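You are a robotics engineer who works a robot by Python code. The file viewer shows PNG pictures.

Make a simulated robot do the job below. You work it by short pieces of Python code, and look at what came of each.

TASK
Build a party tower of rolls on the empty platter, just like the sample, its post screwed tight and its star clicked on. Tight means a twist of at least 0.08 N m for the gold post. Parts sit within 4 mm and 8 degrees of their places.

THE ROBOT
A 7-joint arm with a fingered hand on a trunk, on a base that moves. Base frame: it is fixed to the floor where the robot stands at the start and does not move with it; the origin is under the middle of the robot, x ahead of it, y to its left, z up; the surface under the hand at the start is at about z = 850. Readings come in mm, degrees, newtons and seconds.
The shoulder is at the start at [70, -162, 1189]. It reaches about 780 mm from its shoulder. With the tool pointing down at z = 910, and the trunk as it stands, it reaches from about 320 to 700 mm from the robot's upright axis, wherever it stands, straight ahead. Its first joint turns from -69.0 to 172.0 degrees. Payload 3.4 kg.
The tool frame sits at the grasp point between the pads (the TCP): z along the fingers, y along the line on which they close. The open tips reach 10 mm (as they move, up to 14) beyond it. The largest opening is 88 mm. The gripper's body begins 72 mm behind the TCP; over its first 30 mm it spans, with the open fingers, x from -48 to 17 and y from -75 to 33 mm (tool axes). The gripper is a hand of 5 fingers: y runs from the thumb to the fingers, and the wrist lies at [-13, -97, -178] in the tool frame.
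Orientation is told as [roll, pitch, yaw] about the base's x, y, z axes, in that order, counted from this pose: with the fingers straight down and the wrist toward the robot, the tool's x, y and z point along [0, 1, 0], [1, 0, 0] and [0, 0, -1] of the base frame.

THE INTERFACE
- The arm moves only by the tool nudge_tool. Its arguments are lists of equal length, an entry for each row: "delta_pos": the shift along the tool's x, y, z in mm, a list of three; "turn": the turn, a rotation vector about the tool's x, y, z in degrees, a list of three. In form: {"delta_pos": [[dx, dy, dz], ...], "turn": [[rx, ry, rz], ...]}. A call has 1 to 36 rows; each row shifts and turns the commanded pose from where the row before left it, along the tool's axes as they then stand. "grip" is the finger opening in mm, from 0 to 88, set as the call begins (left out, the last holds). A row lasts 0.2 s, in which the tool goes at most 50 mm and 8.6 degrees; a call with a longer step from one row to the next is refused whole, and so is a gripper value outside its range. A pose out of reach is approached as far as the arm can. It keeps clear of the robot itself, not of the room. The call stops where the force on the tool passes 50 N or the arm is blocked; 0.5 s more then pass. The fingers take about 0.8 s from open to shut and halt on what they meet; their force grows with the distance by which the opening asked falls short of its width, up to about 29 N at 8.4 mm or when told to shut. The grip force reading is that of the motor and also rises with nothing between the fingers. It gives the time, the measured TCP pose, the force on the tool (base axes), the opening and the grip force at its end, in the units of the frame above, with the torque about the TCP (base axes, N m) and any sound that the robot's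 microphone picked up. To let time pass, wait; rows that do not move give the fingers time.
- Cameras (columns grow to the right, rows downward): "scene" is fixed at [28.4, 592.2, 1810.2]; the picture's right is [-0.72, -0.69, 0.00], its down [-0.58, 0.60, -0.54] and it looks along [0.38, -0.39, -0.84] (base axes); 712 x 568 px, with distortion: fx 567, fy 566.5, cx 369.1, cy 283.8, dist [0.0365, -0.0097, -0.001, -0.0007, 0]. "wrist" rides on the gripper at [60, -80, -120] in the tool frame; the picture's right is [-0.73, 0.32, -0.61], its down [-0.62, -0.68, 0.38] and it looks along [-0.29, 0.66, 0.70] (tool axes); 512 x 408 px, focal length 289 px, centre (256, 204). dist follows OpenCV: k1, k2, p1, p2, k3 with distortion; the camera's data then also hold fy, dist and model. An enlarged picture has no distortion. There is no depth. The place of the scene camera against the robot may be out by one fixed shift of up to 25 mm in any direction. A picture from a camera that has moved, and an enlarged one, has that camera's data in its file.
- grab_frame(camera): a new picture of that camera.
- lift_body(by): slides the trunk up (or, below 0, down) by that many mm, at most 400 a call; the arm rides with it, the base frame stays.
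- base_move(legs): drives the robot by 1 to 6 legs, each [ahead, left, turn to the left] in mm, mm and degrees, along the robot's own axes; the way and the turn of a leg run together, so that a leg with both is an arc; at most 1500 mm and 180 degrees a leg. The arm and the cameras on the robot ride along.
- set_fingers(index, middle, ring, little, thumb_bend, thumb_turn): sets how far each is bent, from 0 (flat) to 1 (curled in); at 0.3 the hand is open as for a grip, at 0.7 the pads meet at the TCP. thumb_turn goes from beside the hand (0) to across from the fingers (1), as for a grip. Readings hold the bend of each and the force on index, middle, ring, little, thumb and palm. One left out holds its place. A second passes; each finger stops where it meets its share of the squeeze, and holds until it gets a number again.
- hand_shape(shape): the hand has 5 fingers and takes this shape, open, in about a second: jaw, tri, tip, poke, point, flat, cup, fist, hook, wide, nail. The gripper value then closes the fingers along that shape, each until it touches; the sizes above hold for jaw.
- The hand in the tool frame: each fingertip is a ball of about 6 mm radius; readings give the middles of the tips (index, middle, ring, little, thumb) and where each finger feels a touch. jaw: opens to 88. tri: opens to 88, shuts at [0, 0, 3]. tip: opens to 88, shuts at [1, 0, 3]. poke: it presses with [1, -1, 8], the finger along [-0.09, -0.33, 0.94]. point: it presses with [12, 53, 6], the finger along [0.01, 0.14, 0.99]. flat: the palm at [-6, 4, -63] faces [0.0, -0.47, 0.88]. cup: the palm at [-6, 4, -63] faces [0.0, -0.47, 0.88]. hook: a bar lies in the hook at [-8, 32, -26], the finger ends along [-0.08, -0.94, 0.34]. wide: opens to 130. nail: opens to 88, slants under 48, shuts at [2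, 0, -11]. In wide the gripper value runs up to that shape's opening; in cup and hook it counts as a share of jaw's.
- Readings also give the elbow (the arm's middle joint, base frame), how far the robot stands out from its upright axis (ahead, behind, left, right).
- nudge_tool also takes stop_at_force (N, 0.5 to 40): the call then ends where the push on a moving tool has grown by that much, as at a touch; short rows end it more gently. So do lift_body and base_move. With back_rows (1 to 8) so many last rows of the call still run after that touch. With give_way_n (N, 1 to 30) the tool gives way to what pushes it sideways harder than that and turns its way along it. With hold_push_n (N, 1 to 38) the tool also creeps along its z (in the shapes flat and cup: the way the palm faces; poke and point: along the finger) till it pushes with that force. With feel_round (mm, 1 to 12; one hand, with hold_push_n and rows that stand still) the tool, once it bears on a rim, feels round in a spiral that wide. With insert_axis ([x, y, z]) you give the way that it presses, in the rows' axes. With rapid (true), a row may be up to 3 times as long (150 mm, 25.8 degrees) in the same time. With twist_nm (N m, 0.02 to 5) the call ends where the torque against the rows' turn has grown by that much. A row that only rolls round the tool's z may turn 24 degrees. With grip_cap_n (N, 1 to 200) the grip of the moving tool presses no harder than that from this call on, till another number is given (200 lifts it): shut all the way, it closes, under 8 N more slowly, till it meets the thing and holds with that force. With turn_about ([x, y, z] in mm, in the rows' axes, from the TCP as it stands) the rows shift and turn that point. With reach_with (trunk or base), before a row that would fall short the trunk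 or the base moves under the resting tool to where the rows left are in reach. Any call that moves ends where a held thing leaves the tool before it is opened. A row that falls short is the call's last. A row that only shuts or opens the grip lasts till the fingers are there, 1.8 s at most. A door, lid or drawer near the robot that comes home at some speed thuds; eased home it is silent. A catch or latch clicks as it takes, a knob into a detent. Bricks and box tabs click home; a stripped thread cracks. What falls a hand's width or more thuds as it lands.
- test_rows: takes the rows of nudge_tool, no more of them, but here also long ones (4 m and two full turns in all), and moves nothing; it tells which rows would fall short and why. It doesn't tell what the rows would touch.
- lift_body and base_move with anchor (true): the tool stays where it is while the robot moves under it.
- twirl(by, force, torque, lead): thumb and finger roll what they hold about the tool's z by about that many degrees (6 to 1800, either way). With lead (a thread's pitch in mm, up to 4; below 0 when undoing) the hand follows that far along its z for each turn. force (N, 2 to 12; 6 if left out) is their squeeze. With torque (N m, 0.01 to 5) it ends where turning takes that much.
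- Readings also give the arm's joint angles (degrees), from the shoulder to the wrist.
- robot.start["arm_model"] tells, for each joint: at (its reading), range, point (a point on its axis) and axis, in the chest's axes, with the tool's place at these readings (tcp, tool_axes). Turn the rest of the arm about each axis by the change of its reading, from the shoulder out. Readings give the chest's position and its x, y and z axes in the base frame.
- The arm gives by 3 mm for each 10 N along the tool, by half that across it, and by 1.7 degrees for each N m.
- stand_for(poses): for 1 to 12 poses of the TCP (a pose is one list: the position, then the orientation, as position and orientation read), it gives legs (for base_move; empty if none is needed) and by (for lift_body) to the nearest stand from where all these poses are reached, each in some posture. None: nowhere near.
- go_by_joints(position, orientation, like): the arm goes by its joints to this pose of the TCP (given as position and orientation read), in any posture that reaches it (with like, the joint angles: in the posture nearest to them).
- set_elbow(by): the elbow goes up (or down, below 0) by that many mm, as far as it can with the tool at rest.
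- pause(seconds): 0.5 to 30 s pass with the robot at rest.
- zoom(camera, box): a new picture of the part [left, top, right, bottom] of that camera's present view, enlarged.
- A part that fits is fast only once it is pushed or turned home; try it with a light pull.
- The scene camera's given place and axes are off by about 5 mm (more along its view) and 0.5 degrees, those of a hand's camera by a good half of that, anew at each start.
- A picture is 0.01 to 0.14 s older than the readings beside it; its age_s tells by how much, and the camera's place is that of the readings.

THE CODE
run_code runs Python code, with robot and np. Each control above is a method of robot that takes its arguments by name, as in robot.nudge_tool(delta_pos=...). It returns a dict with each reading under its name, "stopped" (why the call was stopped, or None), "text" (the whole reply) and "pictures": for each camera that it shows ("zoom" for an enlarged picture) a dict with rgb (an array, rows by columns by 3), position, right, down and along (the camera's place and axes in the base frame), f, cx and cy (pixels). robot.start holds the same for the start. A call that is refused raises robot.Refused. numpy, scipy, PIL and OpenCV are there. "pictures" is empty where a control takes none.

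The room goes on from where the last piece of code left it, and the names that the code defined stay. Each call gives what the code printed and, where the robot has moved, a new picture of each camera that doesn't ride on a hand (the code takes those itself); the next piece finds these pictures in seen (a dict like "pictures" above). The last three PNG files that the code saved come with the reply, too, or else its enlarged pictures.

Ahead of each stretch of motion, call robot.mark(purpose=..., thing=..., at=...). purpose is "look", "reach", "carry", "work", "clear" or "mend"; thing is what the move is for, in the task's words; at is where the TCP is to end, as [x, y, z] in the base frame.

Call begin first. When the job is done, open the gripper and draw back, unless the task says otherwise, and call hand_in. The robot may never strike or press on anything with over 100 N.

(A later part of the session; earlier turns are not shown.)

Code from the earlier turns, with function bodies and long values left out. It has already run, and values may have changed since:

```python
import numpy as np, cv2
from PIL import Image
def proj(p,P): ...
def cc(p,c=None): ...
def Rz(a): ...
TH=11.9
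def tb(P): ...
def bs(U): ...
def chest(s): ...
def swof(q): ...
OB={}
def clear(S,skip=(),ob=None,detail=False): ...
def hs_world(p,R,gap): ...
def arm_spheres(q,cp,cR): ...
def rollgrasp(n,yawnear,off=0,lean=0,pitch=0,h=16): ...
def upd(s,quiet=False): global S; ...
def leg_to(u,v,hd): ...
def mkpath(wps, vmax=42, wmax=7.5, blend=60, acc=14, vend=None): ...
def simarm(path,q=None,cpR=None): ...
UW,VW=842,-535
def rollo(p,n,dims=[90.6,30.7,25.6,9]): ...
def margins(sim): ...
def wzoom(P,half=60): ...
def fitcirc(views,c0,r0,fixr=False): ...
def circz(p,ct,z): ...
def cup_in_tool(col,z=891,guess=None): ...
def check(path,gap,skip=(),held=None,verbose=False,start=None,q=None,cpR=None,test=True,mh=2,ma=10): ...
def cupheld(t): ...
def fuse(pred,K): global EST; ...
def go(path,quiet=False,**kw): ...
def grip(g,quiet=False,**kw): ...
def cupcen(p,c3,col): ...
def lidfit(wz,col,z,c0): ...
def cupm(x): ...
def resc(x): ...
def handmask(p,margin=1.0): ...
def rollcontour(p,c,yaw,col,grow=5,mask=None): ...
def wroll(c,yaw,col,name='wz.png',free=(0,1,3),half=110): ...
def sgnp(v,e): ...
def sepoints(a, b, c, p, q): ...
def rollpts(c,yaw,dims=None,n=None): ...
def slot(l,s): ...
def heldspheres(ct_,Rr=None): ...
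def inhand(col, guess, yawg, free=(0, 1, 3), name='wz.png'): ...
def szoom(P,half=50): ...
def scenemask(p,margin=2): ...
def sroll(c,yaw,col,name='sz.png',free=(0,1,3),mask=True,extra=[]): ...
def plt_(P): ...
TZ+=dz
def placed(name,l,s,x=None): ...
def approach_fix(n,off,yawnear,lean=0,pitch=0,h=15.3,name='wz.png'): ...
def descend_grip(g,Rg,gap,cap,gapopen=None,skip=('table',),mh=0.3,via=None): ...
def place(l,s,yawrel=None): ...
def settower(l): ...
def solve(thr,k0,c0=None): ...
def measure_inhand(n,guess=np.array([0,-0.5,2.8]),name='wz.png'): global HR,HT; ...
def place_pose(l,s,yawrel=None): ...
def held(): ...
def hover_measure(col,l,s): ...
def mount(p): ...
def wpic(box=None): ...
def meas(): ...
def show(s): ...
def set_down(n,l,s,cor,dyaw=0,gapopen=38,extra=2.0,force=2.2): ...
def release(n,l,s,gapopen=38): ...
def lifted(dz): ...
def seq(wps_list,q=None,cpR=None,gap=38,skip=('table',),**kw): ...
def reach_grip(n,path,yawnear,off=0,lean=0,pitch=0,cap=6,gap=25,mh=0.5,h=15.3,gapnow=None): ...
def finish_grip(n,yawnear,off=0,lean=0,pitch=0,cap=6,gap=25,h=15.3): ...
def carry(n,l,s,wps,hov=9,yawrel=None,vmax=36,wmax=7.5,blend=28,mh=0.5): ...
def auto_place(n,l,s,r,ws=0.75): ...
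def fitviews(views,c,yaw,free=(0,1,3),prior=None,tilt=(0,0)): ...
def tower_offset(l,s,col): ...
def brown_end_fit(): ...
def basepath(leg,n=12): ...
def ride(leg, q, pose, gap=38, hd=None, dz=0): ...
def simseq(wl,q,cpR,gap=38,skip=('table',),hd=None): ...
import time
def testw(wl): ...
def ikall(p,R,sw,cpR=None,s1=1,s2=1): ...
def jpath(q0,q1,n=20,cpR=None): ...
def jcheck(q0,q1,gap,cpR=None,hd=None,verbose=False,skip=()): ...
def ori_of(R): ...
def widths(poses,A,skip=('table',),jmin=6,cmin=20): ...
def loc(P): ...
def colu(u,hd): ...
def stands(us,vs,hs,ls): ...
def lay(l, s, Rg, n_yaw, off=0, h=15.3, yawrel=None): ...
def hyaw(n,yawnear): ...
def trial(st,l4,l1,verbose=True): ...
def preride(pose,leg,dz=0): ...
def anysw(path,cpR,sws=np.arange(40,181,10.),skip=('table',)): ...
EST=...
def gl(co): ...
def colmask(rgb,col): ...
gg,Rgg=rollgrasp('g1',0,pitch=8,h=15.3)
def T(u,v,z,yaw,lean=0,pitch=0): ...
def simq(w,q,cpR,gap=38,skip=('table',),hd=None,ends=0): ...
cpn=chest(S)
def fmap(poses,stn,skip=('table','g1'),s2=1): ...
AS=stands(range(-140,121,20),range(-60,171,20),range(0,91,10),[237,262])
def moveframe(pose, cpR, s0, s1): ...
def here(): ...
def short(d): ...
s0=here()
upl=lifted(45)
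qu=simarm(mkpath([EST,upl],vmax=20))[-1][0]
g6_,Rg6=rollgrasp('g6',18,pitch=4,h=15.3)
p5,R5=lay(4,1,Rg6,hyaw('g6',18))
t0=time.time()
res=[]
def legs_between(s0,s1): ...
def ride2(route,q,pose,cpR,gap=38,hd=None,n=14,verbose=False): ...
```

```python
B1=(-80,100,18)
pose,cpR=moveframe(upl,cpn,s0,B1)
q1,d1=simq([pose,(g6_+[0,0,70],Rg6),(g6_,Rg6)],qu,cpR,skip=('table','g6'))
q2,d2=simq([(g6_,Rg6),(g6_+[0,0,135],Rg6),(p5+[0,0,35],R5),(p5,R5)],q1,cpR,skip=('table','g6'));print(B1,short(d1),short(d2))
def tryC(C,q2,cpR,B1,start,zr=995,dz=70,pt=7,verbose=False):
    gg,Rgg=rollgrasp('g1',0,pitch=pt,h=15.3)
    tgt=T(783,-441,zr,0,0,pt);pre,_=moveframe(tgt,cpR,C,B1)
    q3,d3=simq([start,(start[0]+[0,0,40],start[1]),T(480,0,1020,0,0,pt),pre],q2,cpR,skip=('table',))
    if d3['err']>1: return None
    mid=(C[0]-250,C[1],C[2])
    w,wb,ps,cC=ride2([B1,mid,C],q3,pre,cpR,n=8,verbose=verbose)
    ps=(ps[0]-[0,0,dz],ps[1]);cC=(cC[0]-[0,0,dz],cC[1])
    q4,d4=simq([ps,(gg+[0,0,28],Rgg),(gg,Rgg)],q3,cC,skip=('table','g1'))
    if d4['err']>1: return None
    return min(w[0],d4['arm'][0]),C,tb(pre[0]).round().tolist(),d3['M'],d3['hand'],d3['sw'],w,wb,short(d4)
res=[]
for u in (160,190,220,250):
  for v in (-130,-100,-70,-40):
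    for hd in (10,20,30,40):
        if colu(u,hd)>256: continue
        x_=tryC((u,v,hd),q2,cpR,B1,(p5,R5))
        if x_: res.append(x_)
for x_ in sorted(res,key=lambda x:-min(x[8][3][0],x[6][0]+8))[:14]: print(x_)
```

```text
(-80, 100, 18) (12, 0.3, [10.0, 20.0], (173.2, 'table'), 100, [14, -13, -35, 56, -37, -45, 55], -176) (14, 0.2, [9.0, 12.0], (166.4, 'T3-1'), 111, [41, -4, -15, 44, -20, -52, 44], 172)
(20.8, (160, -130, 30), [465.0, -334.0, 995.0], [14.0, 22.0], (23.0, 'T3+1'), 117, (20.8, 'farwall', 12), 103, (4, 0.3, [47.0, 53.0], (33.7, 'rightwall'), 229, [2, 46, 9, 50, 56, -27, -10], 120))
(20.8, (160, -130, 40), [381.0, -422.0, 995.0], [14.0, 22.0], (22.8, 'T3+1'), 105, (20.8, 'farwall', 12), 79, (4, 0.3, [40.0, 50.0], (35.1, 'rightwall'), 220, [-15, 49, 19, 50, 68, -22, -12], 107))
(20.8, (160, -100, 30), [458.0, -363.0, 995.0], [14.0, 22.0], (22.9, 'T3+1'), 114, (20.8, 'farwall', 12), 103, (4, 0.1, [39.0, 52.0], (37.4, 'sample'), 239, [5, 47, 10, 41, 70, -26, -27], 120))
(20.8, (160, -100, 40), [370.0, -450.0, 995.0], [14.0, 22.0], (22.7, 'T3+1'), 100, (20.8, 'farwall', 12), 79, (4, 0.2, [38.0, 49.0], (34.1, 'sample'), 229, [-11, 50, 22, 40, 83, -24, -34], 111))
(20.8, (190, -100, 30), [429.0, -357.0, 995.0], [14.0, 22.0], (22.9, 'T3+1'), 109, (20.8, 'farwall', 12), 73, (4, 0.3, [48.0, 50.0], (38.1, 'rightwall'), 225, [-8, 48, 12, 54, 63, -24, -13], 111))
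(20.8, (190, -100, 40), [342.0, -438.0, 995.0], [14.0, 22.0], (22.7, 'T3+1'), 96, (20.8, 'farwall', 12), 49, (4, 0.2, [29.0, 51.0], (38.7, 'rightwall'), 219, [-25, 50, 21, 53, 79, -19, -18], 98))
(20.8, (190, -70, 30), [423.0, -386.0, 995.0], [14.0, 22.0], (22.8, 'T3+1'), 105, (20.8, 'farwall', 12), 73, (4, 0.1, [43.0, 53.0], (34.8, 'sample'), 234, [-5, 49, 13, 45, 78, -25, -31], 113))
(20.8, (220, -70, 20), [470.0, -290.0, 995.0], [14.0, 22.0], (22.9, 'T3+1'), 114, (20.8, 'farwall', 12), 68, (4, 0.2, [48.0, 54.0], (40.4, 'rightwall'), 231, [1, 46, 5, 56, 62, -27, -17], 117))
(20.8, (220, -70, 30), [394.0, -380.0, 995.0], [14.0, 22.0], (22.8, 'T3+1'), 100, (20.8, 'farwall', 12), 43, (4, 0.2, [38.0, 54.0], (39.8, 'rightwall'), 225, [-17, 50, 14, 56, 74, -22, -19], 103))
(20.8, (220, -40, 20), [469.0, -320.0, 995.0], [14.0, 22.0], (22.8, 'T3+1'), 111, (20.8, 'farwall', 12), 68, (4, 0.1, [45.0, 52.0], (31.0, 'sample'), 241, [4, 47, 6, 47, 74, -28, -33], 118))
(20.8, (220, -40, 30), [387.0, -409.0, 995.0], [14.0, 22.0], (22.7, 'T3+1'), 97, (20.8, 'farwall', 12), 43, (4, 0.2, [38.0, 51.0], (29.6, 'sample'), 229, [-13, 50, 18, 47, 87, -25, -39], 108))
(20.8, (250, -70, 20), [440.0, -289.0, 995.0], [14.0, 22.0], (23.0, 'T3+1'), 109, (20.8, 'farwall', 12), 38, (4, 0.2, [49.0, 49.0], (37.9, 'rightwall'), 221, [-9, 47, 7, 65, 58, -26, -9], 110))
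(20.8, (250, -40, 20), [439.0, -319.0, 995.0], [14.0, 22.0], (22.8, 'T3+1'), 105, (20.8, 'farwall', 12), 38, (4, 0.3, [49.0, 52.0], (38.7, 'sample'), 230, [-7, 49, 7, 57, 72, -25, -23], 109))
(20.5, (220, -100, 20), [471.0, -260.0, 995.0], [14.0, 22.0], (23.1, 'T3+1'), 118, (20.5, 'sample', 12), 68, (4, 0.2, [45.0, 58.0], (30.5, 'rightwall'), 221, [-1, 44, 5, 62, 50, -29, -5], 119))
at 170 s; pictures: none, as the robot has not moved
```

```python
leg=leg_to(*B1);pre=preride((g6_+[0,0,80],Rg6),leg);print(leg,tb(pre[0]))
path=mkpath([EST,lifted(50),T(520,320,1010,62,4,2),pre],blend=30,vmax=38)
ok=check(path,38,skip=('table',));qq=simarm(path)[-1][0]
w,wb,ps,cC=ride2([here(),B1],qq,pre,chest(S));print(w,wb)
q1,d1=simq([ps,(g6_,Rg6)],qq,cC,skip=('table','g6'))
q2,d2=simq([(g6_,Rg6),(g6_+[0,0,135],Rg6),(p5+[0,0,35],R5),(p5,R5)],q1,cC,skip=('table','g6'));print(short(d1),short(d2))
if ok and w[0]>20 and d1['err']<1 and d2['err']<1 and d2['M'][1]>8:
    robot.mark(purpose='reach',thing='green roll',at=g6_.round(1).tolist())
    go(path,grip=40)
    if not S['stopped'] and np.linalg.norm(EST[0]-pre[0])<5:
        upd(robot.base_move(legs=[leg]));EST=meas();print(here())
```

```text
[-239.0757811972962, 156.69025071045866, -21.5] [503.  439.1 955.6]
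11 rows; hand (3.2, 'T3-1', 9, 0) arm (90.5, 'post', 1, 0) held  ikerr 0.2 margins [ 9. 17.] q end [ 12.  -9. -39.  79. -28. -63.  45.] sw 180
(60.1, 'g6', 25) 61
(5, 0.2, [12.0, 20.0], (172.7, 'table'), 111, [15, -11, -38, 56, -35, -46, 58], 179) (14, 0.2, [8.0, 14.0], (166.3, 'T3-1'), 112, [41, -2, -19, 44, -17, -52, 46], 168)
t 173.8 stop  | pos [402.1, 534.6, 955.0] tb [503.7 440.2 955. ] ori [-0.2, -3.9, 51.9] | F [-0.1, -1.0, -0.5] gap 39.3 ff [0.1, 0.1, 0.0] False | q [15, -6, -45, 79, -24, -65, 51] sw 171 cz 1426.0
   err [-0.2  1.7 -0.7] [-0.16, -0.05, 0.21]
t 175.9 stop  | pos [261.9, 385.7, 955.2] tb [335.8 323.4 955.2] ori [0.2, -3.8, 30.5] | F [0.6, 0.5, 0.0] gap 39.3 ff [0.0, 0.0, 0.0] False | q [15, -6, -45, 79, -24, -65, 51] sw 171 cz 1428.4
(np.float64(-84.35720308355994), np.float64(98.71632229737405), 18.5)
at 176 s; pictures: scene
```

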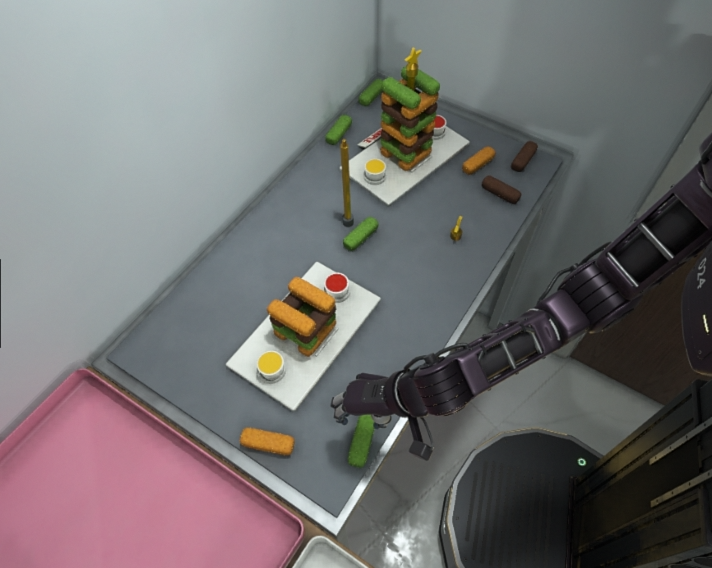

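```python
for s_ in (1,-1):
    c,yw=slot(3,s_);xs,e,ps,cts=sroll(c,yw,'o',mask=False);print('L4',s_,plt_(xs)-plt_(c),round(xs[3]-yw,1),round(e,2),len(cts))
print(reach_grip('g6',mkpath([EST,(g6_+[0,0,28],Rg6)],vmax=30,acc=10),18,pitch=4))
```

```text
L4 1 [ 0.5 -0.4] 0.9 0.27 284
L4 -1 [-0.3 -0.2] 0.1 0.18 272
8 rows; hand (3.6, 'g6', 25, 7) arm (172.1, 'table', 0, 7) held  ikerr 0.3 margins [14. 17.] q end [ 17.  -9. -45.  55. -32. -49.  63.] sw 172
t 178.1 stop  | pos [256.0, 388.3, 905.7] tb [330.6 327.2 905.7] ori [-0.2, -4.0, 30.1] | F [-0.3, -0.3, -1.4] gap 39.3 ff [0.0, 0.0, 0.0] False | q [21, -4, -56, 65, -22, -59, 66] sw 159 cz 1427.9
   err [-1.7  0.4  1.4] [-0.21, -0.12, -0.16]
wrist sees g6 off by (tool) [-1.   0.6  0. ] yaw -0.3 e 0.16 161
4 rows; hand (3.6, 'g6', 25, 3) arm (171.3, 'table', 0, 3) held  ikerr 0.1 margins [17. 24.] q end [ 22.  -6. -57.  54. -24. -51.  71.] sw 158
t 180.7 stop  | pos [255.4, 387.8, 876.5] tb [329.9 326.8 876.5] ori [-0.2, -4.0, 30.1] | F [-0.5, 0.1, 0.4] gap 28.3 ff [2.6, 2.5, 4.9] False | q [24, -5, -63, 55, -21, -54, 75] sw 152 cz 1427.5
    mean force [0.45, 0.26, -0.06]
    touch [[7.2, 16.2, 2.4], [-7.9, 14.8, 2.2], None, None, [0.6, -15.4, 3.4]]
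in hand [-0.7 -0.7  2.7] yaw -2.2 e 0.15 107
True
at 181 s; pictures: scene, sz.png, wz.png
```

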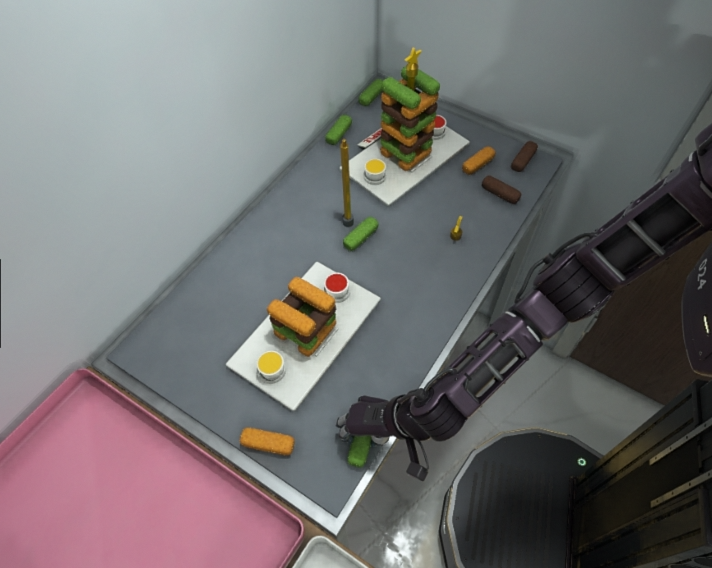

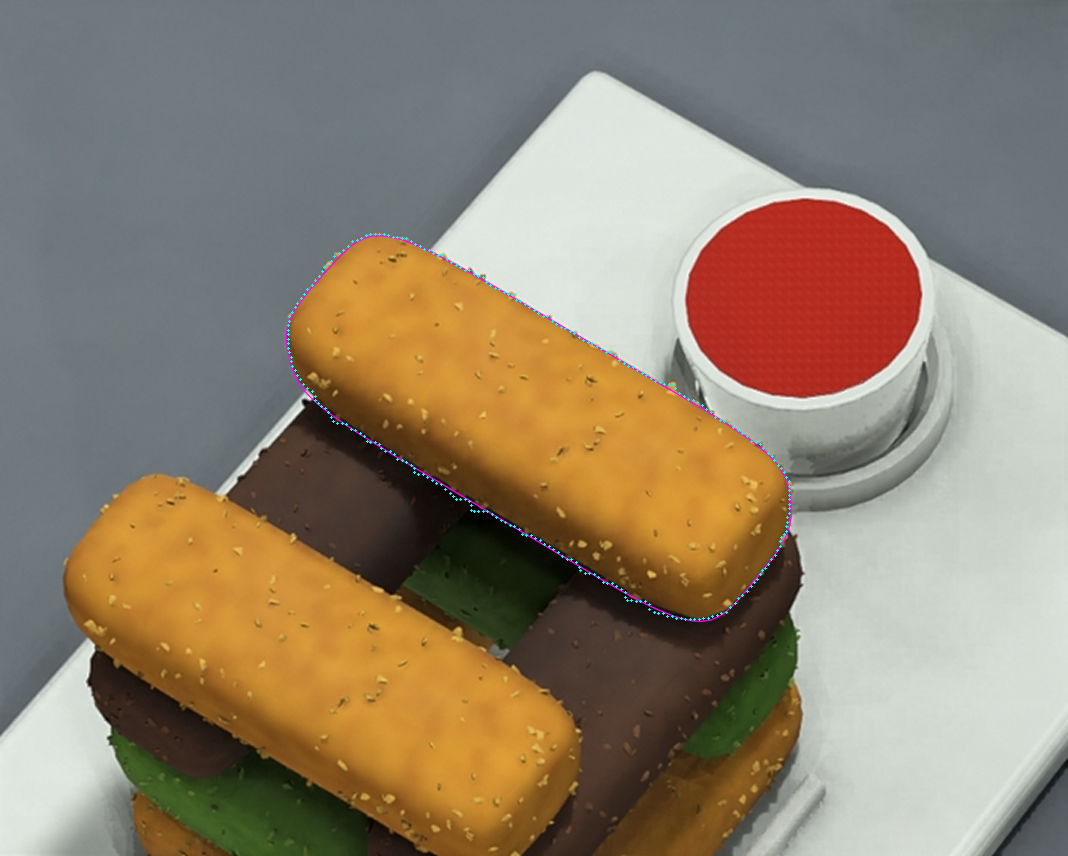

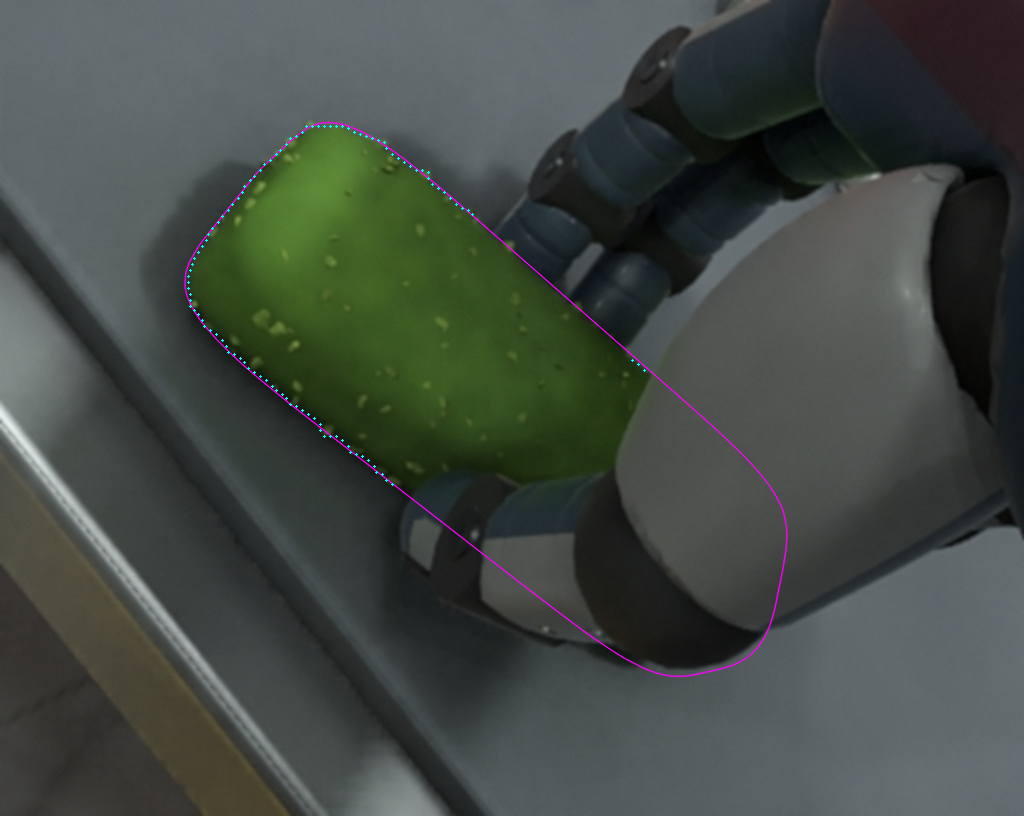

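```python
r=carry('g6',4,1,lambda pp,Rp:[lifted(45),T(430,265,1012,6,0,10),(pp+[0,0,32],Rp)],blend=35);print(r)
```

```text
16 rows; hand (14.7, 'T3+1', 9, 15) arm (168.2, 'T3-1', 0, 15) held [(1.3, 'T3+1', 16, 15), (9.3, 'T3+1', 16, 14)] ikerr 0.2 margins [ 7. 22.] q end [ 46.   6. -45.  44.   1. -53.  57.] sw 140
t 184.8 stop  | pos [509.7, 318.8, 996.6] tb [564.5 206.8 996.6] ori [0.0, -4.1, 13.2] | F [0.1, 1.4, -0.2] gap 27.4 ff [2.6, 2.5, 4.9] False | q [47, 8, -49, 48, 4, -55, 59] sw 136 cz 1426.4
    touch [[7.6, 14.9, 2.9], [-7.2, 15.3, 3.5], None, None, [0.0, -15.8, 2.5]]
   err [-2.1  1.6 -0.2] [0.23, -0.1, 0.46]
vs slot: kin [-1.1, 1.2, 0.3] wrist [-2.2, 1.4, 0.4] 0.17 109 tilt -3.2 scene [-0.3, 1.1, 1.2] 0.17 126 height 8.9
(array([-1.1,  1.2,  0.3]), array([-2.2,  1.4,  0.4]), array([-0.3,  1.1,  1.2]))
at 185 s; pictures: scene, wz.png, sz.png
```

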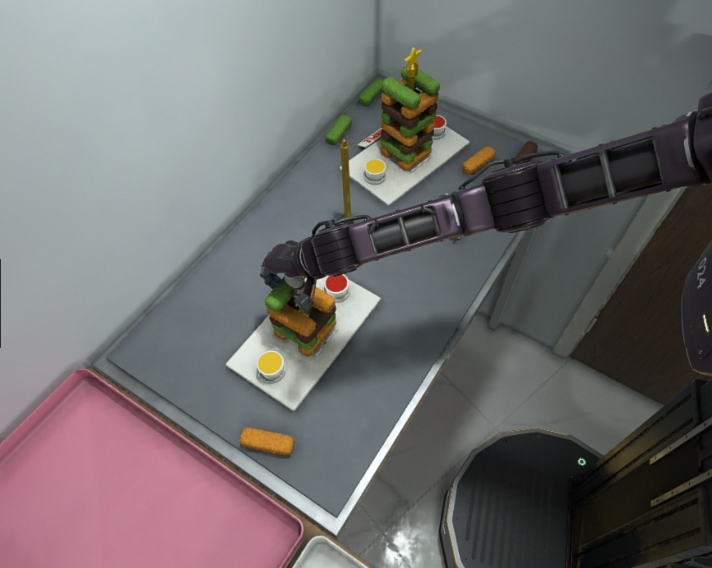

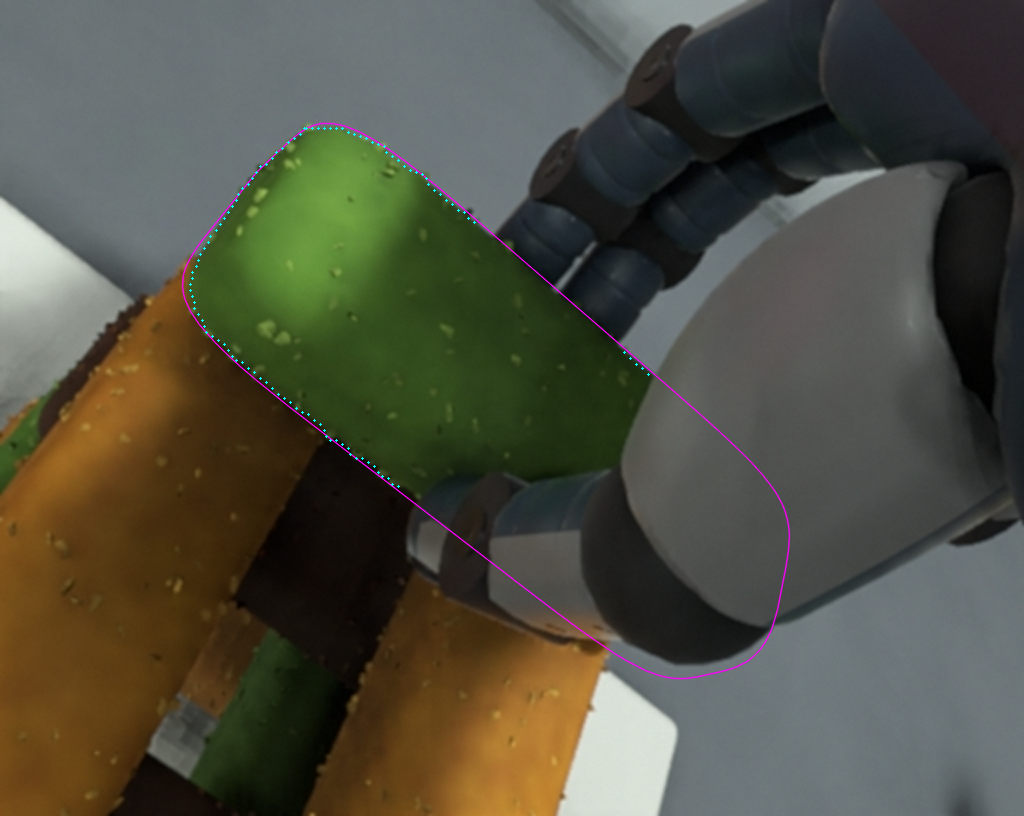

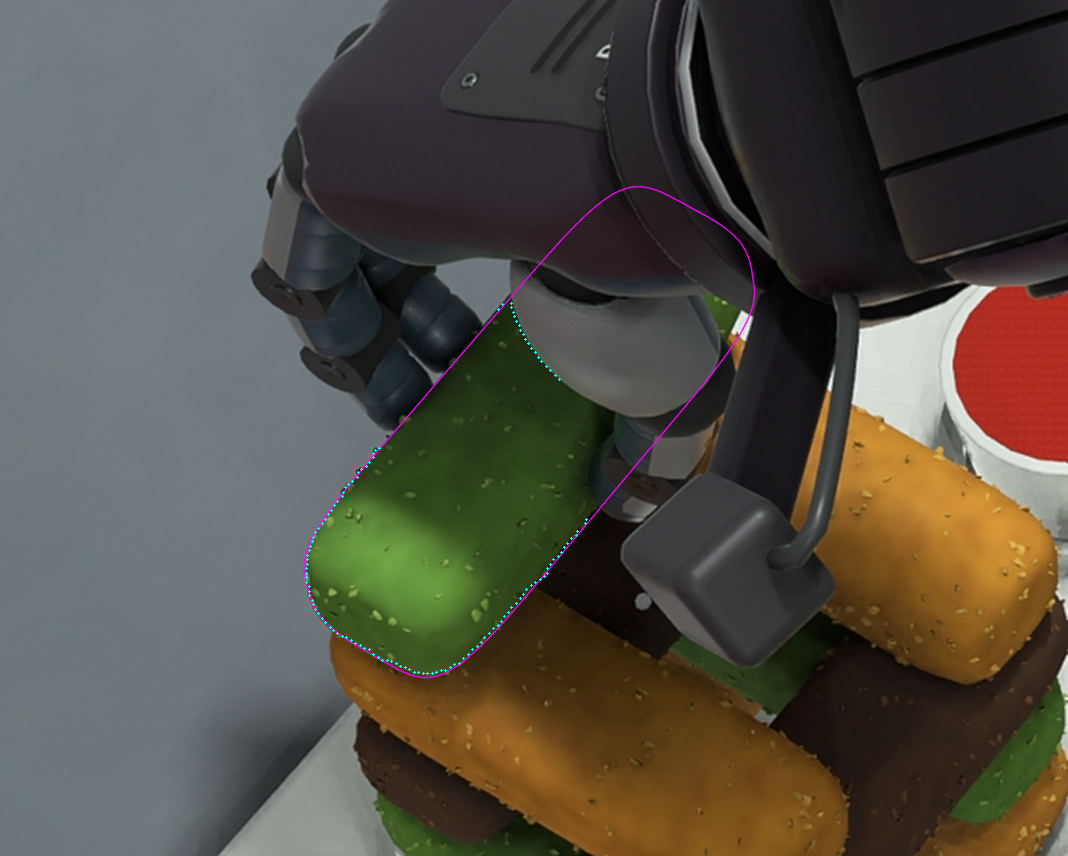

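```python
ok=auto_place('g6',4,1,r,ws=0.85);print(ok)
if ok:
    qn=np.array(S['joint angles']);cpn=chest(S);B1=here()
    for C in [(190,-85,28),(190,-100,30),(205,-85,25),(220,-70,22),(175,-100,32)]:
        print(tryC(C,qn,cpn,B1,EST,dz=80))
```

```text
down: stopped height 0.5 [-0.3, 0.9, 0.5] [2.5, 2.6, 0.1, 0.0, 5.2, 0.0]
released: vs slot [ 1.  -1.1] 1.9 e 0.13 132 gap 37.2 [0.0, 0.1, 0.0, 0.0, 0.0, 0.0]
True
(12.9, (190, -85, 28), [442.0, -350.0, 995.0], [13.0, 31.0], (3.6, 'T4+1'), 58, (12.9, 'rightwall', 33), 78, (4, 0.2, [54.0, 66.0], (17.8, 'rightwall'), 287, [7, 70, -50, 56, 22, -2, 75], 59))
(2.0, (190, -100, 30), [429.0, -354.0, 995.0], [13.0, 31.0], (3.6, 'T4+1'), 57, (2.0, 'rightwall', 33), 73, (4, 0.3, [50.0, 63.0], (6.4, 'rightwall'), 282, [-1, 70, -40, 60, 13, -4, 83], 60))
(0.7, (205, -85, 25), [450.0, -320.0, 995.0], [13.0, 31.0], (3.7, 'T4+1'), 61, (0.7, 'rightwall', 33), 71, (4, 0.2, [59.0, 69.0], (5.1, 'rightwall'), 286, [7, 69, -47, 61, 25, -5, 69], 63))
(4.4, (220, -70, 22), [455.0, -306.0, 995.0], [13.0, 31.0], (3.6, 'T4+1'), 62, (4.4, 'rightwall', 33), 63, (4, 0.2, [60.0, 71.0], (8.7, 'rightwall'), 288, [10, 69, -50, 62, 28, -4, 64], 63))
(13.2, (175, -100, 32), [427.0, -375.0, 995.0], [13.0, 31.0], (3.6, 'T4+1'), 55, (13.2, 'rightwall', 33), 83, (4, 0.3, [52.0, 62.0], (18.2, 'rightwall'), 284, [2, 70, -45, 55, 14, -1, 85], 58))
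at 188 s; pictures: scene, sz.png
```

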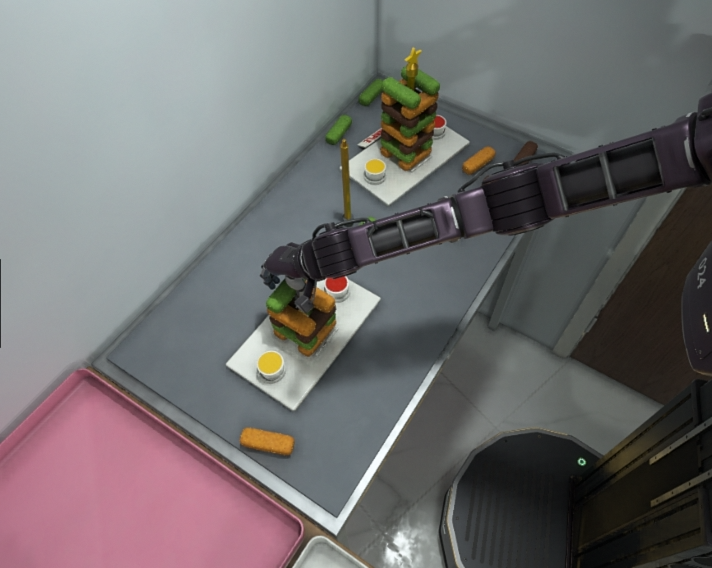

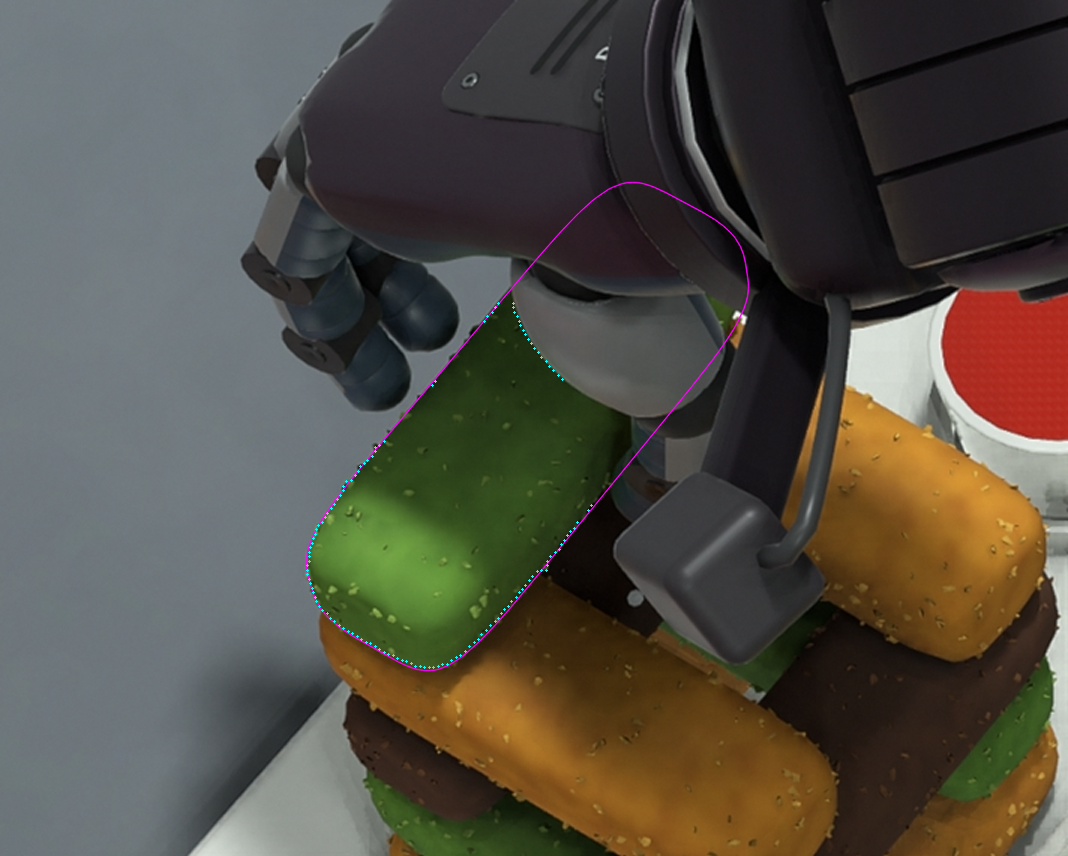

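```python
def tryC2(C,vias,zr=995,dz=80,pt=7,verbose=False):
    gg,Rgg=rollgrasp('g1',0,pitch=pt,h=15.3)
    tgt=T(783,-441,zr,0,0,pt);pre,_=moveframe(tgt,cpn,C,B1)
    q3,d3=simq([EST,lifted(40)]+vias+[pre],qn,cpn,skip=('table','T4+1','T3+1','T3-1'))
    if d3['err']>1: return None
    mid=(C[0]-250,C[1],C[2])
    w,wb,ps,cC=ride2([B1,mid,C],q3,pre,cpn,n=8,verbose=verbose)
    ps=(ps[0]-[0,0,dz],ps[1]);cC=(cC[0]-[0,0,dz],cC[1])
    q4,d4=simq([ps,(gg+[0,0,28],Rgg),(gg,Rgg)],q3,cC,skip=('table','g1'))
    if d4['err']>1: return None
    return min(w[0],d4['arm'][0]),C,tb(pre[0]).round().tolist(),d3['n'],d3['M'],d3['hand'],d3['sw'],w,wb,short(d4)
for nm,vias in dict(a=[T(480,0,1020,0,0,7)],b=[T(530,-40,1020,0,0,7)],c=[T(530,-40,1020,-20,0,15)],d=[T(520,-40,1020,25,0,7)],e=[T(530,-40,980,0,0,7)],f=[T(520,-40,1060,0,0,25)],g=[T(540,-40,1020,15,0,20)]).items():
    print(nm,tryC2((190,-85,28),vias))
for C in [(190,-60,28),(200,-45,24),(220,-30,20),(170,-70,33),(160,-60,35)]:
    print(tryC2(C,[T(530,-40,1020,0,0,7)]))
```

```text
a (12.9, (190, -85, 28), [442.0, -350.0, 995.0], 19, [13.0, 31.0], (44.0, 'T2+1'), 58, (12.9, 'rightwall', 33), 78, (4, 0.2, [54.0, 66.0], (17.8, 'rightwall'), 287, [7, 70, -50, 56, 22, -2, 75], 59))
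b (12.4, (190, -85, 28), [442.0, -350.0, 995.0], 19, [17.0, 31.0], (43.9, 'T2+1'), 59, (12.4, 'rightwall', 33), 78, (4, 0.3, [54.0, 66.0], (17.3, 'rightwall'), 287, [7, 70, -49, 56, 29, -2, 68], 59))
c (13.3, (190, -85, 28), [442.0, -350.0, 995.0], 19, [11.0, 31.0], (43.9, 'T2+1'), 57, (13.3, 'rightwall', 33), 78, (4, 0.2, [54.0, 66.0], (18.1, 'rightwall'), 287, [8, 70, -50, 56, 18, -2, 80], 58))
d (11.8, (190, -85, 28), [442.0, -350.0, 995.0], 19, [19.0, 31.0], (43.9, 'T2+1'), 61, (11.8, 'rightwall', 33), 78, (4, 0.1, [54.0, 66.0], (16.7, 'rightwall'), 286, [6, 70, -48, 56, 39, -2, 58], 60))
e (12.6, (190, -85, 28), [442.0, -350.0, 995.0], 19, [18.0, 31.0], (44.0, 'T2+1'), 59, (12.6, 'rightwall', 33), 78, (4, 0.3, [54.0, 66.0], (17.4, 'rightwall'), 287, [7, 70, -49, 56, 28, -2, 69], 59))
f (14.0, (190, -85, 28), [442.0, -350.0, 995.0], 19, [16.0, 31.0], (44.0, 'T2+1'), 55, (14.0, 'rightwall', 33), 78, (4, 0.2, [54.0, 66.0], (18.6, 'rightwall'), 288, [8, 70, -51, 56, 11, -2, 87], 58))
g (12.8, (190, -85, 28), [442.0, -350.0, 995.0], 19, [19.0, 31.0], (43.8, 'post'), 58, (12.8, 'rightwall', 33), 78, (4, 0.2, [54.0, 66.0], (17.6, 'rightwall'), 287, [7, 70, -50, 56, 24, -2, 73], 59))
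(20.8, (190, -60, 28), [438.0, -375.0, 995.0], 19, [17.0, 31.0], (44.3, 'T2+1'), 54, (20.8, 'farwall', 12), 78, (4, 0.3, [47.0, 64.0], (39.0, 'rightwall'), 290, [13, 70, -60, 49, 28, 5, 74], 52))
(20.8, (200, -45, 24), [458.0, -351.0, 995.0], 19, [17.0, 31.0], (43.9, 'T2+1'), 54, (20.8, 'farwall', 12), 78, (4, 0.2, [46.0, 68.0], (39.8, 'sample'), 291, [27, 70, -79, 48, 42, 7, 63], 47))
(20.8, (220, -30, 20), [468.0, -327.0, 995.0], 18, [17.0, 31.0], (44.0, 'T2+1'), 54, (20.8, 'farwall', 12), 68, (4, 0.2, [49.0, 61.0], (40.0, 'rightwall'), 290, [33, 69, -86, 51, 49, 8, 55], 47))
(20.8, (170, -70, 33), [416.0, -414.0, 995.0], 21, [17.0, 31.0], (43.8, 'T2+1'), 52, (20.8, 'farwall', 12), 86, (4, 0.0, [42.0, 56.0], (38.6, 'sample'), 284, [6, 70, -52, 44, 15, 8, 87], 52))
(20.8, (160, -60, 35), [405.0, -444.0, 995.0], 21, [17.0, 31.0], (42.2, 'rightwall'), 49, (20.8, 'farwall', 12), 91, (4, 0.1, [31.0, 55.0], (32.0, 'sample'), 280, [7, 67, -53, 33, 7, 15, 95], 51))
at 188 s; pictures: none, as the robot has not moved
```

```python
C=(192,-88,28);pt=7;gg,Rgg=rollgrasp('g1',0,pitch=pt,h=15.3)
pre,_=moveframe(T(783,-441,995,0,0,pt),cpn,C,B1)
path=mkpath([EST,lifted(42),T(495,125,1025,-2,0,10)],blend=25,vmax=36);check(path,38,skip=('table',));qa=simarm(path)[-1][0]
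for sw_ in (100,110,120):
    qb=ikall(*pre,sw_);print(sw_,qb.round());jcheck(qa,qb,38)
    w,wb,ps,cC=ride2([B1,(C[0]-250,C[1],C[2]),C],qb,pre,cpn,n=8)
    ps=(ps[0]-[0,0,80],ps[1]);cC=(cC[0]-[0,0,80],cC[1])
    q4,d4=simq([ps,(gg+[0,0,28],Rgg),(gg,Rgg)],qb,cC,skip=('table','g1'));print('  ',w,wb,short(d4),d4['hand'])
qb=ikall(*pre,110)
for mid in [(C[0]-250,C[1],C[2]),(-10,-50,22),(20,-70,26)]:
    print(mid);ride2([B1,mid,C],qb,pre,cpn,n=6,verbose=True)
```

```text
7 rows; hand (3.2, 'T4+1', 25, 0) arm (174.4, 'T3-1', 0, 0) held  ikerr 0.2 margins [ 8. 31.] q end [ 29.  27. -47.  92.  -4. -73.  68.] sw 131
100 [-21.  55.  14.  72.  56. -27.   8.]
joint path: hand (2.3, 'star', 25) arm (156.8, 'rightwall', 0) 
   (20.8, 'farwall', 12) 76 (4, 0.2, [47.0, 54.0], (30.3, 'rightwall'), 241, [-9, 53, 3, 58, 65, -22, -5], 102) (6.5, 'farwall')
110 [-19.  50.  20.  72.  54. -32.   1.]
joint path: hand (12.7, 'star', 25) arm (159.6, 'rightwall', 0) 
   (20.8, 'farwall', 12) 76 (4, 0.2, [49.0, 50.0], (38.7, 'rightwall'), 227, [-8, 49, 12, 58, 61, -27, -11], 112) (6.5, 'farwall')
120 [-15.  45.  26.  72.  52. -37.  -6.]
joint path: hand (26.7, 'star', 25) arm (162.8, 'rightwall', 0) 
   (20.8, 'farwall', 12) 76 (4, 0.2, [44.0, 53.0], (41.0, 'sample'), 214, [-6, 44, 20, 58, 58, -31, -16], 122) (6.5, 'farwall')
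(-58, -88, 28)
[-82.  67.  20.] [ 454.5 -363.7  995. ] [(69.0, 'sample', 12), (100.6, 'o6', 25), (103.9, 'b3', 25)]
[-79.  36.  22.] [ 469.4 -380.   995. ] [(63.0, 'sample', 12), (98.3, 'o6', 25), (105.1, 'rightwall', 0)]
[-75.   5.  23.] [ 484.6 -395.9  995. ] [(62.5, 'sample', 12), (85.9, 'rightwall', 0), (97.1, 'sred', 14)]
[-70. -26.  25.] [ 500.3 -411.4  995. ] [(67.2, 'rightwall', 0), (67.7, 'sample', 12), (90.0, 'sred', 9)]
[-65. -57.  26.] [ 516.5 -426.4  995. ] [(48.8, 'rightwall', 0), (77.2, 'sample', 12), (85.6, 'sred', 9)]
[-58. -88.  28.] [ 533. -441.  995.] [(31.0, 'rightwall', 0), (84.1, 'sred', 9), (87.0, 'sample', 12)]
[-16. -88.  28.] [ 574.7 -441.   995. ] [(31.0, 'rightwall', 0), (77.7, 'sample', 12), (81.9, 'sred', 9)]
[ 25. -88.  28.] [ 616.3 -441.   995. ] [(31.0, 'rightwall', 0), (55.2, 'sample', 7), (77.9, 'sred', 25)]
[ 67. -88.  28.] [ 658. -441.  995.] [(31.0, 'rightwall', 0), (38.6, 'sample', 8), (54.1, 'sstar', 8)]
[109. -88.  28.] [ 699.7 -441.   995. ] [(31.0, 'rightwall', 0), (32.5, 'sample', 8), (32.7, 'sstar', 8)]
[150. -88.  28.] [ 741.3 -441.   995. ] [(27.3, 'sample', 8), (31.0, 'rightwall', 0), (33.6, 'sstar', 8)]
[192. -88.  28.] [ 783. -441.  995.] [(20.8, 'farwall', 12), (31.0, 'rightwall', 0), (33.3, 'sample', 8)]
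(-10, -50, 22)
[-73.  74.  19.] [ 456.5 -366.7  995. ] [(68.4, 'sample', 12), (100.1, 'o6', 25), (105.0, 'b3', 25)]
[-61.  49.  20.] [ 473.  -386.3  995. ] [(64.6, 'sample', 12), (98.2, 'o6', 25), (99.7, 'rightwall', 24)]
[-48.  24.  20.] [ 489.6 -405.7  995. ] [(69.2, 'sample', 12), (80.3, 'rightwall', 24), (94.6, 'sred', 9)]
[-36.  -1.  21.] [ 506.5 -424.9  995. ] [(61.1, 'rightwall', 24), (80.7, 'sample', 12), (88.8, 'sred', 9)]
[-23. -26.  21.] [ 523.6 -444.   995. ] [(41.7, 'rightwall', 0), (87.2, 'sred', 9), (95.1, 'sample', 13)]
[-10. -50.  22.] [ 540.9 -462.8  995. ] [(21.6, 'rightwall', 0), (89.7, 'sred', 9), (109.5, 'sample', 12)]
[ 23. -58.  23.] [ 581.4 -461.   995. ] [(21.4, 'rightwall', 0), (81.8, 'sample', 7), (87.1, 'sred', 25)]
[ 57. -65.  24.] [ 621.8 -458.4  995. ] [(21.9, 'rightwall', 0), (56.4, 'sample', 8), (82.6, 'sred', 25)]
[ 91. -72.  25.] [ 662.2 -455.1  995. ] [(23.1, 'rightwall', 0), (43.3, 'sample', 8), (55.3, 'sstar', 8)]
[124. -78.  26.] [ 702.6 -451.1  995. ] [(25.0, 'rightwall', 0), (35.7, 'sample', 8), (37.7, 'sstar', 8)]
[158. -83.  27.] [ 742.8 -446.4  995. ] [(27.7, 'rightwall', 0), (28.8, 'sample', 8), (37.9, 'sstar', 8)]
[192. -88.  28.] [ 783. -441.  995.] [(20.8, 'farwall', 12), (31.0, 'rightwall', 0), (33.3, 'sample', 8)]
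(20, -70, 26)
[-69.  70.  20.] [ 465.6 -364.5  995. ] [(59.0, 'sample', 12), (98.9, 'o6', 25), (106.3, 'b3', 25)]
[-52.  41.  21.] [ 491.5 -381.4  995. ] [(47.8, 'sample', 12), (93.8, 'sred', 14), (98.2, 'o6', 25)]
[-35.  13.  22.] [ 517.7 -397.8  995. ] [(51.1, 'sample', 12), (83.5, 'sred', 14), (86.1, 'rightwall', 0)]
[-17. -15.  24.] [ 544.2 -413.6  995. ] [(59.9, 'sample', 12), (67.7, 'rightwall', 0), (80.4, 'sred', 14)]
[  1. -43.  25.] [ 571.1 -428.8  995. ] [(49.9, 'rightwall', 0), (68.1, 'sample', 12), (80.5, 'sred', 25)]
[ 20. -70.  26.] [ 598.3 -443.4  995. ] [(32.7, 'rightwall', 0), (64.4, 'sample', 7), (78.9, 'sred', 25)]
[ 49. -73.  26.] [ 629.1 -443.5  995. ] [(32.0, 'rightwall', 0), (47.5, 'sample', 8), (74.8, 'sstar', 8)]
[ 77. -77.  27.] [ 659.9 -443.3  995. ] [(31.4, 'rightwall', 0), (37.9, 'sample', 8), (51.5, 'sstar', 8)]
[106. -80.  27.] [ 690.7 -443.   995. ] [(31.0, 'rightwall', 0), (33.6, 'sample', 8), (35.2, 'sstar', 8)]
[135. -83.  27.] [ 721.5 -442.5  995. ] [(29.7, 'sample', 8), (29.7, 'sstar', 8), (30.9, 'rightwall', 0)]
[163. -85.  28.] [ 752.2 -441.8  995. ] [(26.3, 'sample', 8), (30.8, 'rightwall', 0), (39.0, 'sstar', 8)]
[192. -88.  28.] [ 783. -441.  995.] [(20.8, 'farwall', 12), (31.0, 'rightwall', 0), (33.3, 'sample', 8)]
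at 188 s; pictures: scene
```

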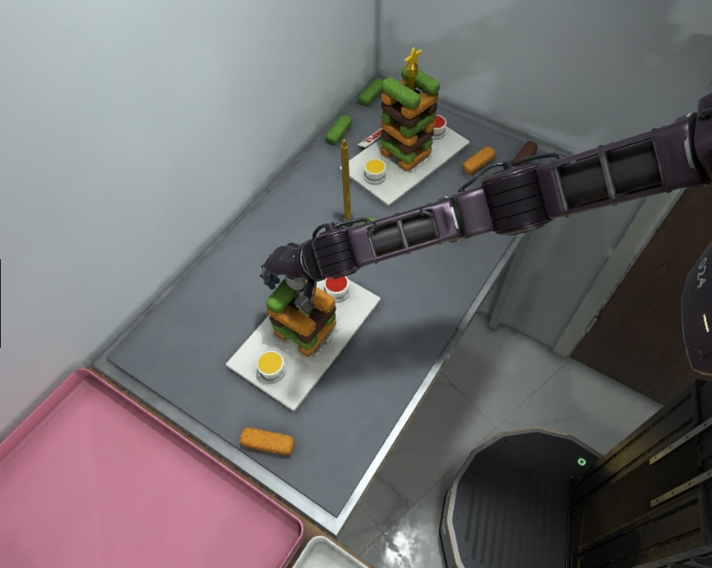

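```python
qb=ikall(*pre,112)
for via in [T(500,0,1035,0,0,12),T(490,-80,1035,0,0,12),T(480,-160,1030,-4,0,10),T(470,-220,1025,-6,0,9)]:
    path=mkpath([EST,lifted(42),T(505,110,1030,-2,0,10),via],blend=25,vmax=36);qa=simarm(path)[-1][0];print(tb(via[0]),qa.round(),round(swof(qa)))
    jcheck(qa,qb,38);print('  min z',min(p[2] for q,p,R in jpath(qa,qb)).round())
ride2([B1,C],qb,pre,cpn,n=12,verbose=True)[:2]
```

```text
[ 500.    0. 1035.] [ 20.  47. -41. 101.   5. -61.  67.] 113
joint path: hand (63.6, 'star', 25) arm (160.2, 'rightwall', 0) 
  min z 981.0
[ 490.  -80. 1035.] [ 12.  60. -36. 102.   8. -50.  70.] 98
joint path: hand (56.5, 'sample', 17) arm (160.2, 'rightwall', 0) 
  min z 995.0
[ 480. -160. 1030.] [  4.  69. -33.  99.  13. -41.  75.] 85
joint path: hand (50.4, 'sample', 17) arm (160.2, 'rightwall', 0) 
  min z 995.0
[ 470. -220. 1025.] [ -4.  75. -30.  93.  14. -31.  80.] 74
joint path: hand (47.3, 'sample', 17) arm (160.2, 'rightwall', 0) 
  min z 995.0
[-63.  81.  19.] [ 468.1 -357.   995. ] [(54.1, 'sample', 12), (98.8, 'o6', 25), (105.1, 'b3', 25)]
[-41.  64.  20.] [ 496.2 -366.6  995. ] [(34.1, 'sample', 12), (93.1, 'sred', 14), (94.0, 'spost', 12)]
[-18.  48.  21.] [ 524.3 -375.8  995. ] [(28.8, 'sample', 13), (78.7, 'spost', 13), (82.3, 'sred', 14)]
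[ 4. 31. 22.] [ 552.7 -384.6  995. ] [(30.7, 'sample', 13), (70.2, 'spost', 13), (72.9, 'sstar', 5)]
[27. 15. 22.] [ 581.1 -393.   995. ] [(32.2, 'sample', 12), (64.9, 'sstar', 3), (70.3, 'spost', 13)]
[50. -0. 23.] [ 609.6 -401.1  995. ] [(33.4, 'sample', 12), (63.8, 'sstar', 3), (70.2, 'spost', 3)]
[ 73. -16.  24.] [ 638.3 -408.7  995. ] [(21.6, 'sample', 7), (47.0, 'sstar', 7), (52.4, 'spost', 8)]
[ 96. -31.  25.] [ 667.1 -416.   995. ] [(21.5, 'sample', 7), (25.1, 'sstar', 8), (33.7, 'spost', 8)]
[120. -46.  26.] [ 695.9 -422.8  995. ] [(11.5, 'sstar', 8), (22.1, 'sample', 7), (23.8, 'spost', 8)]
[144. -60.  26.] [ 724.9 -429.3  995. ] [(15.3, 'sstar', 8), (22.7, 'sample', 7), (27.3, 'spost', 8)]
[168. -74.  27.] [ 753.9 -435.3  995. ] [(23.4, 'sample', 8), (34.2, 'sstar', 8), (38.3, 'rightwall', 0)]
[192. -88.  28.] [ 783. -441.  995.] [(20.8, 'farwall', 12), (31.0, 'rightwall', 0), (33.3, 'sample', 8)]
at 188 s; pictures: none, as the robot has not moved
```

```python
path=mkpath([EST,lifted(42),T(505,110,1030,-2,0,10),T(500,0,1035,0,0,12)],blend=25,vmax=36)
if check(path,38,skip=('table',)):
    robot.mark(purpose='reach',thing='green roll',at=gg.round(1).tolist())
    go(path)
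    if not S['stopped'] and np.linalg.norm(EST[0]-path[-1][0])<5:
        qb=ikall(*pre,112);qa=np.array(S['joint angles']);jcheck(qa,qb,38)
        if min(clear(hs_world(p,R,38))[0] for q,p,R in jpath(qa,qb))>40:
            upd(robot.go_by_joints(position=pre[0].tolist(),orientation=ori_of(pre[1]).tolist(),like=qb.tolist()));EST=meas()
            w,wb,ps,cC=ride2([here(),(20,-70,26),C],np.array(S['joint angles']),EST,chest(S),n=8);print(w,wb,tb(ps[0]))
            if w[0]>17 and not S['stopped']:
                upd(robot.base_move(legs=[leg_to(20,-70,26)]));EST=meas();print(here())
```

```text
10 rows; hand (3.5, 'T4+1', 25, 0) arm (175.1, 'T3-1', 0, 0) held  ikerr 0.2 margins [10. 31.] q end [ 20.  47. -41. 101.   5. -61.  67.] sw 113
t 190.7 stop  | pos [488.1, 100.7, 1034.4] tb [ 498.4   -2.1 1034.4] ori [0.0, -11.8, 11.4] | F [0.6, -0.2, 0.0] gap 38.1 ff [0.0, 0.0, 0.0] False | q [20, 47, -40, 101, 4, -61, 67] sw 114 cz 1427.8
   err [-1.1 -1.8 -1. ] [-0.0, 0.19, -0.53]
joint path: hand (62.0, 'star', 25) arm (159.9, 'rightwall', 0) 
t 192.8 stop  | pos [501.9, -248.8, 994.2] tb [ 439.8 -346.9  994.2] ori [0.2, -7.2, 2.5] | F [0.4, -0.5, -0.1] gap 38.1 ff [0.0, 0.1, 0.0] False | q [-18, 49, 21, 72, 53, -33, 0] sw 111 cz 1428.8
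(20.6, 'farwall', 17) 76 [ 783.2 -441.2  994.4]
t 195.3 stop  | pos [672.9, -300.6, 994.7] tb [ 596.5 -432.9  994.7] ori [0.1, -7.1, 10.3] | F [0.2, 0.2, -0.8] gap 38.1 ff [0.1, 0.0, 0.0] False | q [-18, 49, 21, 72, 53, -33, 0] sw 111 cz 1427.9
(np.float64(19.66584916789682), np.float64(-67.19936291740817), 26.300000000000004)
at 195 s; pictures: scene
```

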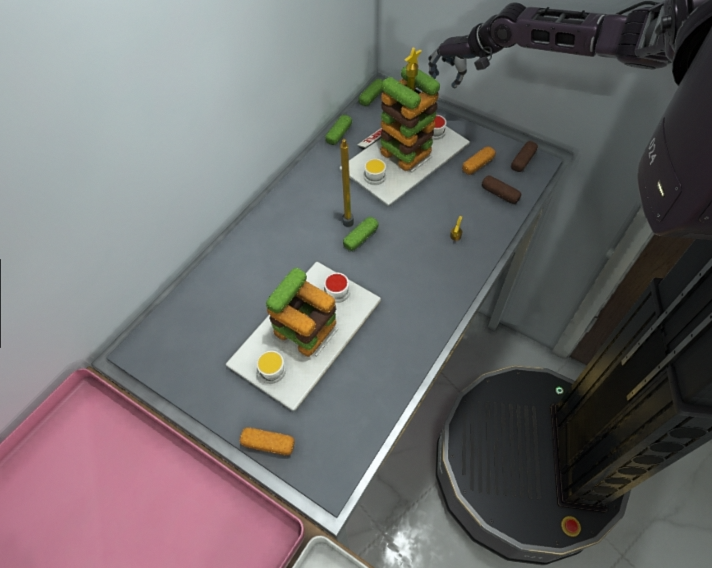

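```python
c,yw=slot(4,1);xs,e,ps,cts=sroll(c,yw,'g',mask=False,name=None);print('L5 far',plt_(xs)-plt_(c),round(xs[3]-yw,1),round(e,2),len(cts))
p=wpic();q_=cc(p)
lines=[proj(q_,bs(np.array([[UW,v_,z_] for v_ in np.linspace(-535,-150,12)]))) for z_ in (TZ-5,)]+[proj(q_,bs(np.array([[u_,VW,TZ-5] for u_ in np.linspace(640,842,8)])))]+[proj(q_,bs(np.array([[UW,VW,z_] for z_ in np.linspace(855,1050,8)])))]
im=cv2.resize(p['rgb'],None,fx=2,fy=2,interpolation=cv2.INTER_CUBIC);im=np.clip((im/255.)**0.7*255,0,255).astype(np.uint8)
for L_ in lines:
    for u,v in L_: cv2.circle(im,(int(2*u+.5),int(2*v+.5)),2,(255,0,255),-1)
Image.fromarray(im).save('w.png')
try:
    x,e,p_,ct=wroll(OB['g1'][1],OB['g1'][2],'g',half=60);print(tb(x[:3]),x[3],e,len(ct),tb(OB['g1'][1]))
except Exception as ex: print(ex)
```

```text
L5 far [ 1.5 -1.1] 2.7 0.12 264
[ 791.1 -438.5  872.8] 101.98882944224636 0.1425478207990401 119 [ 797.3 -440.4  872.8]
at 195 s; pictures: w.png, wz.png
```

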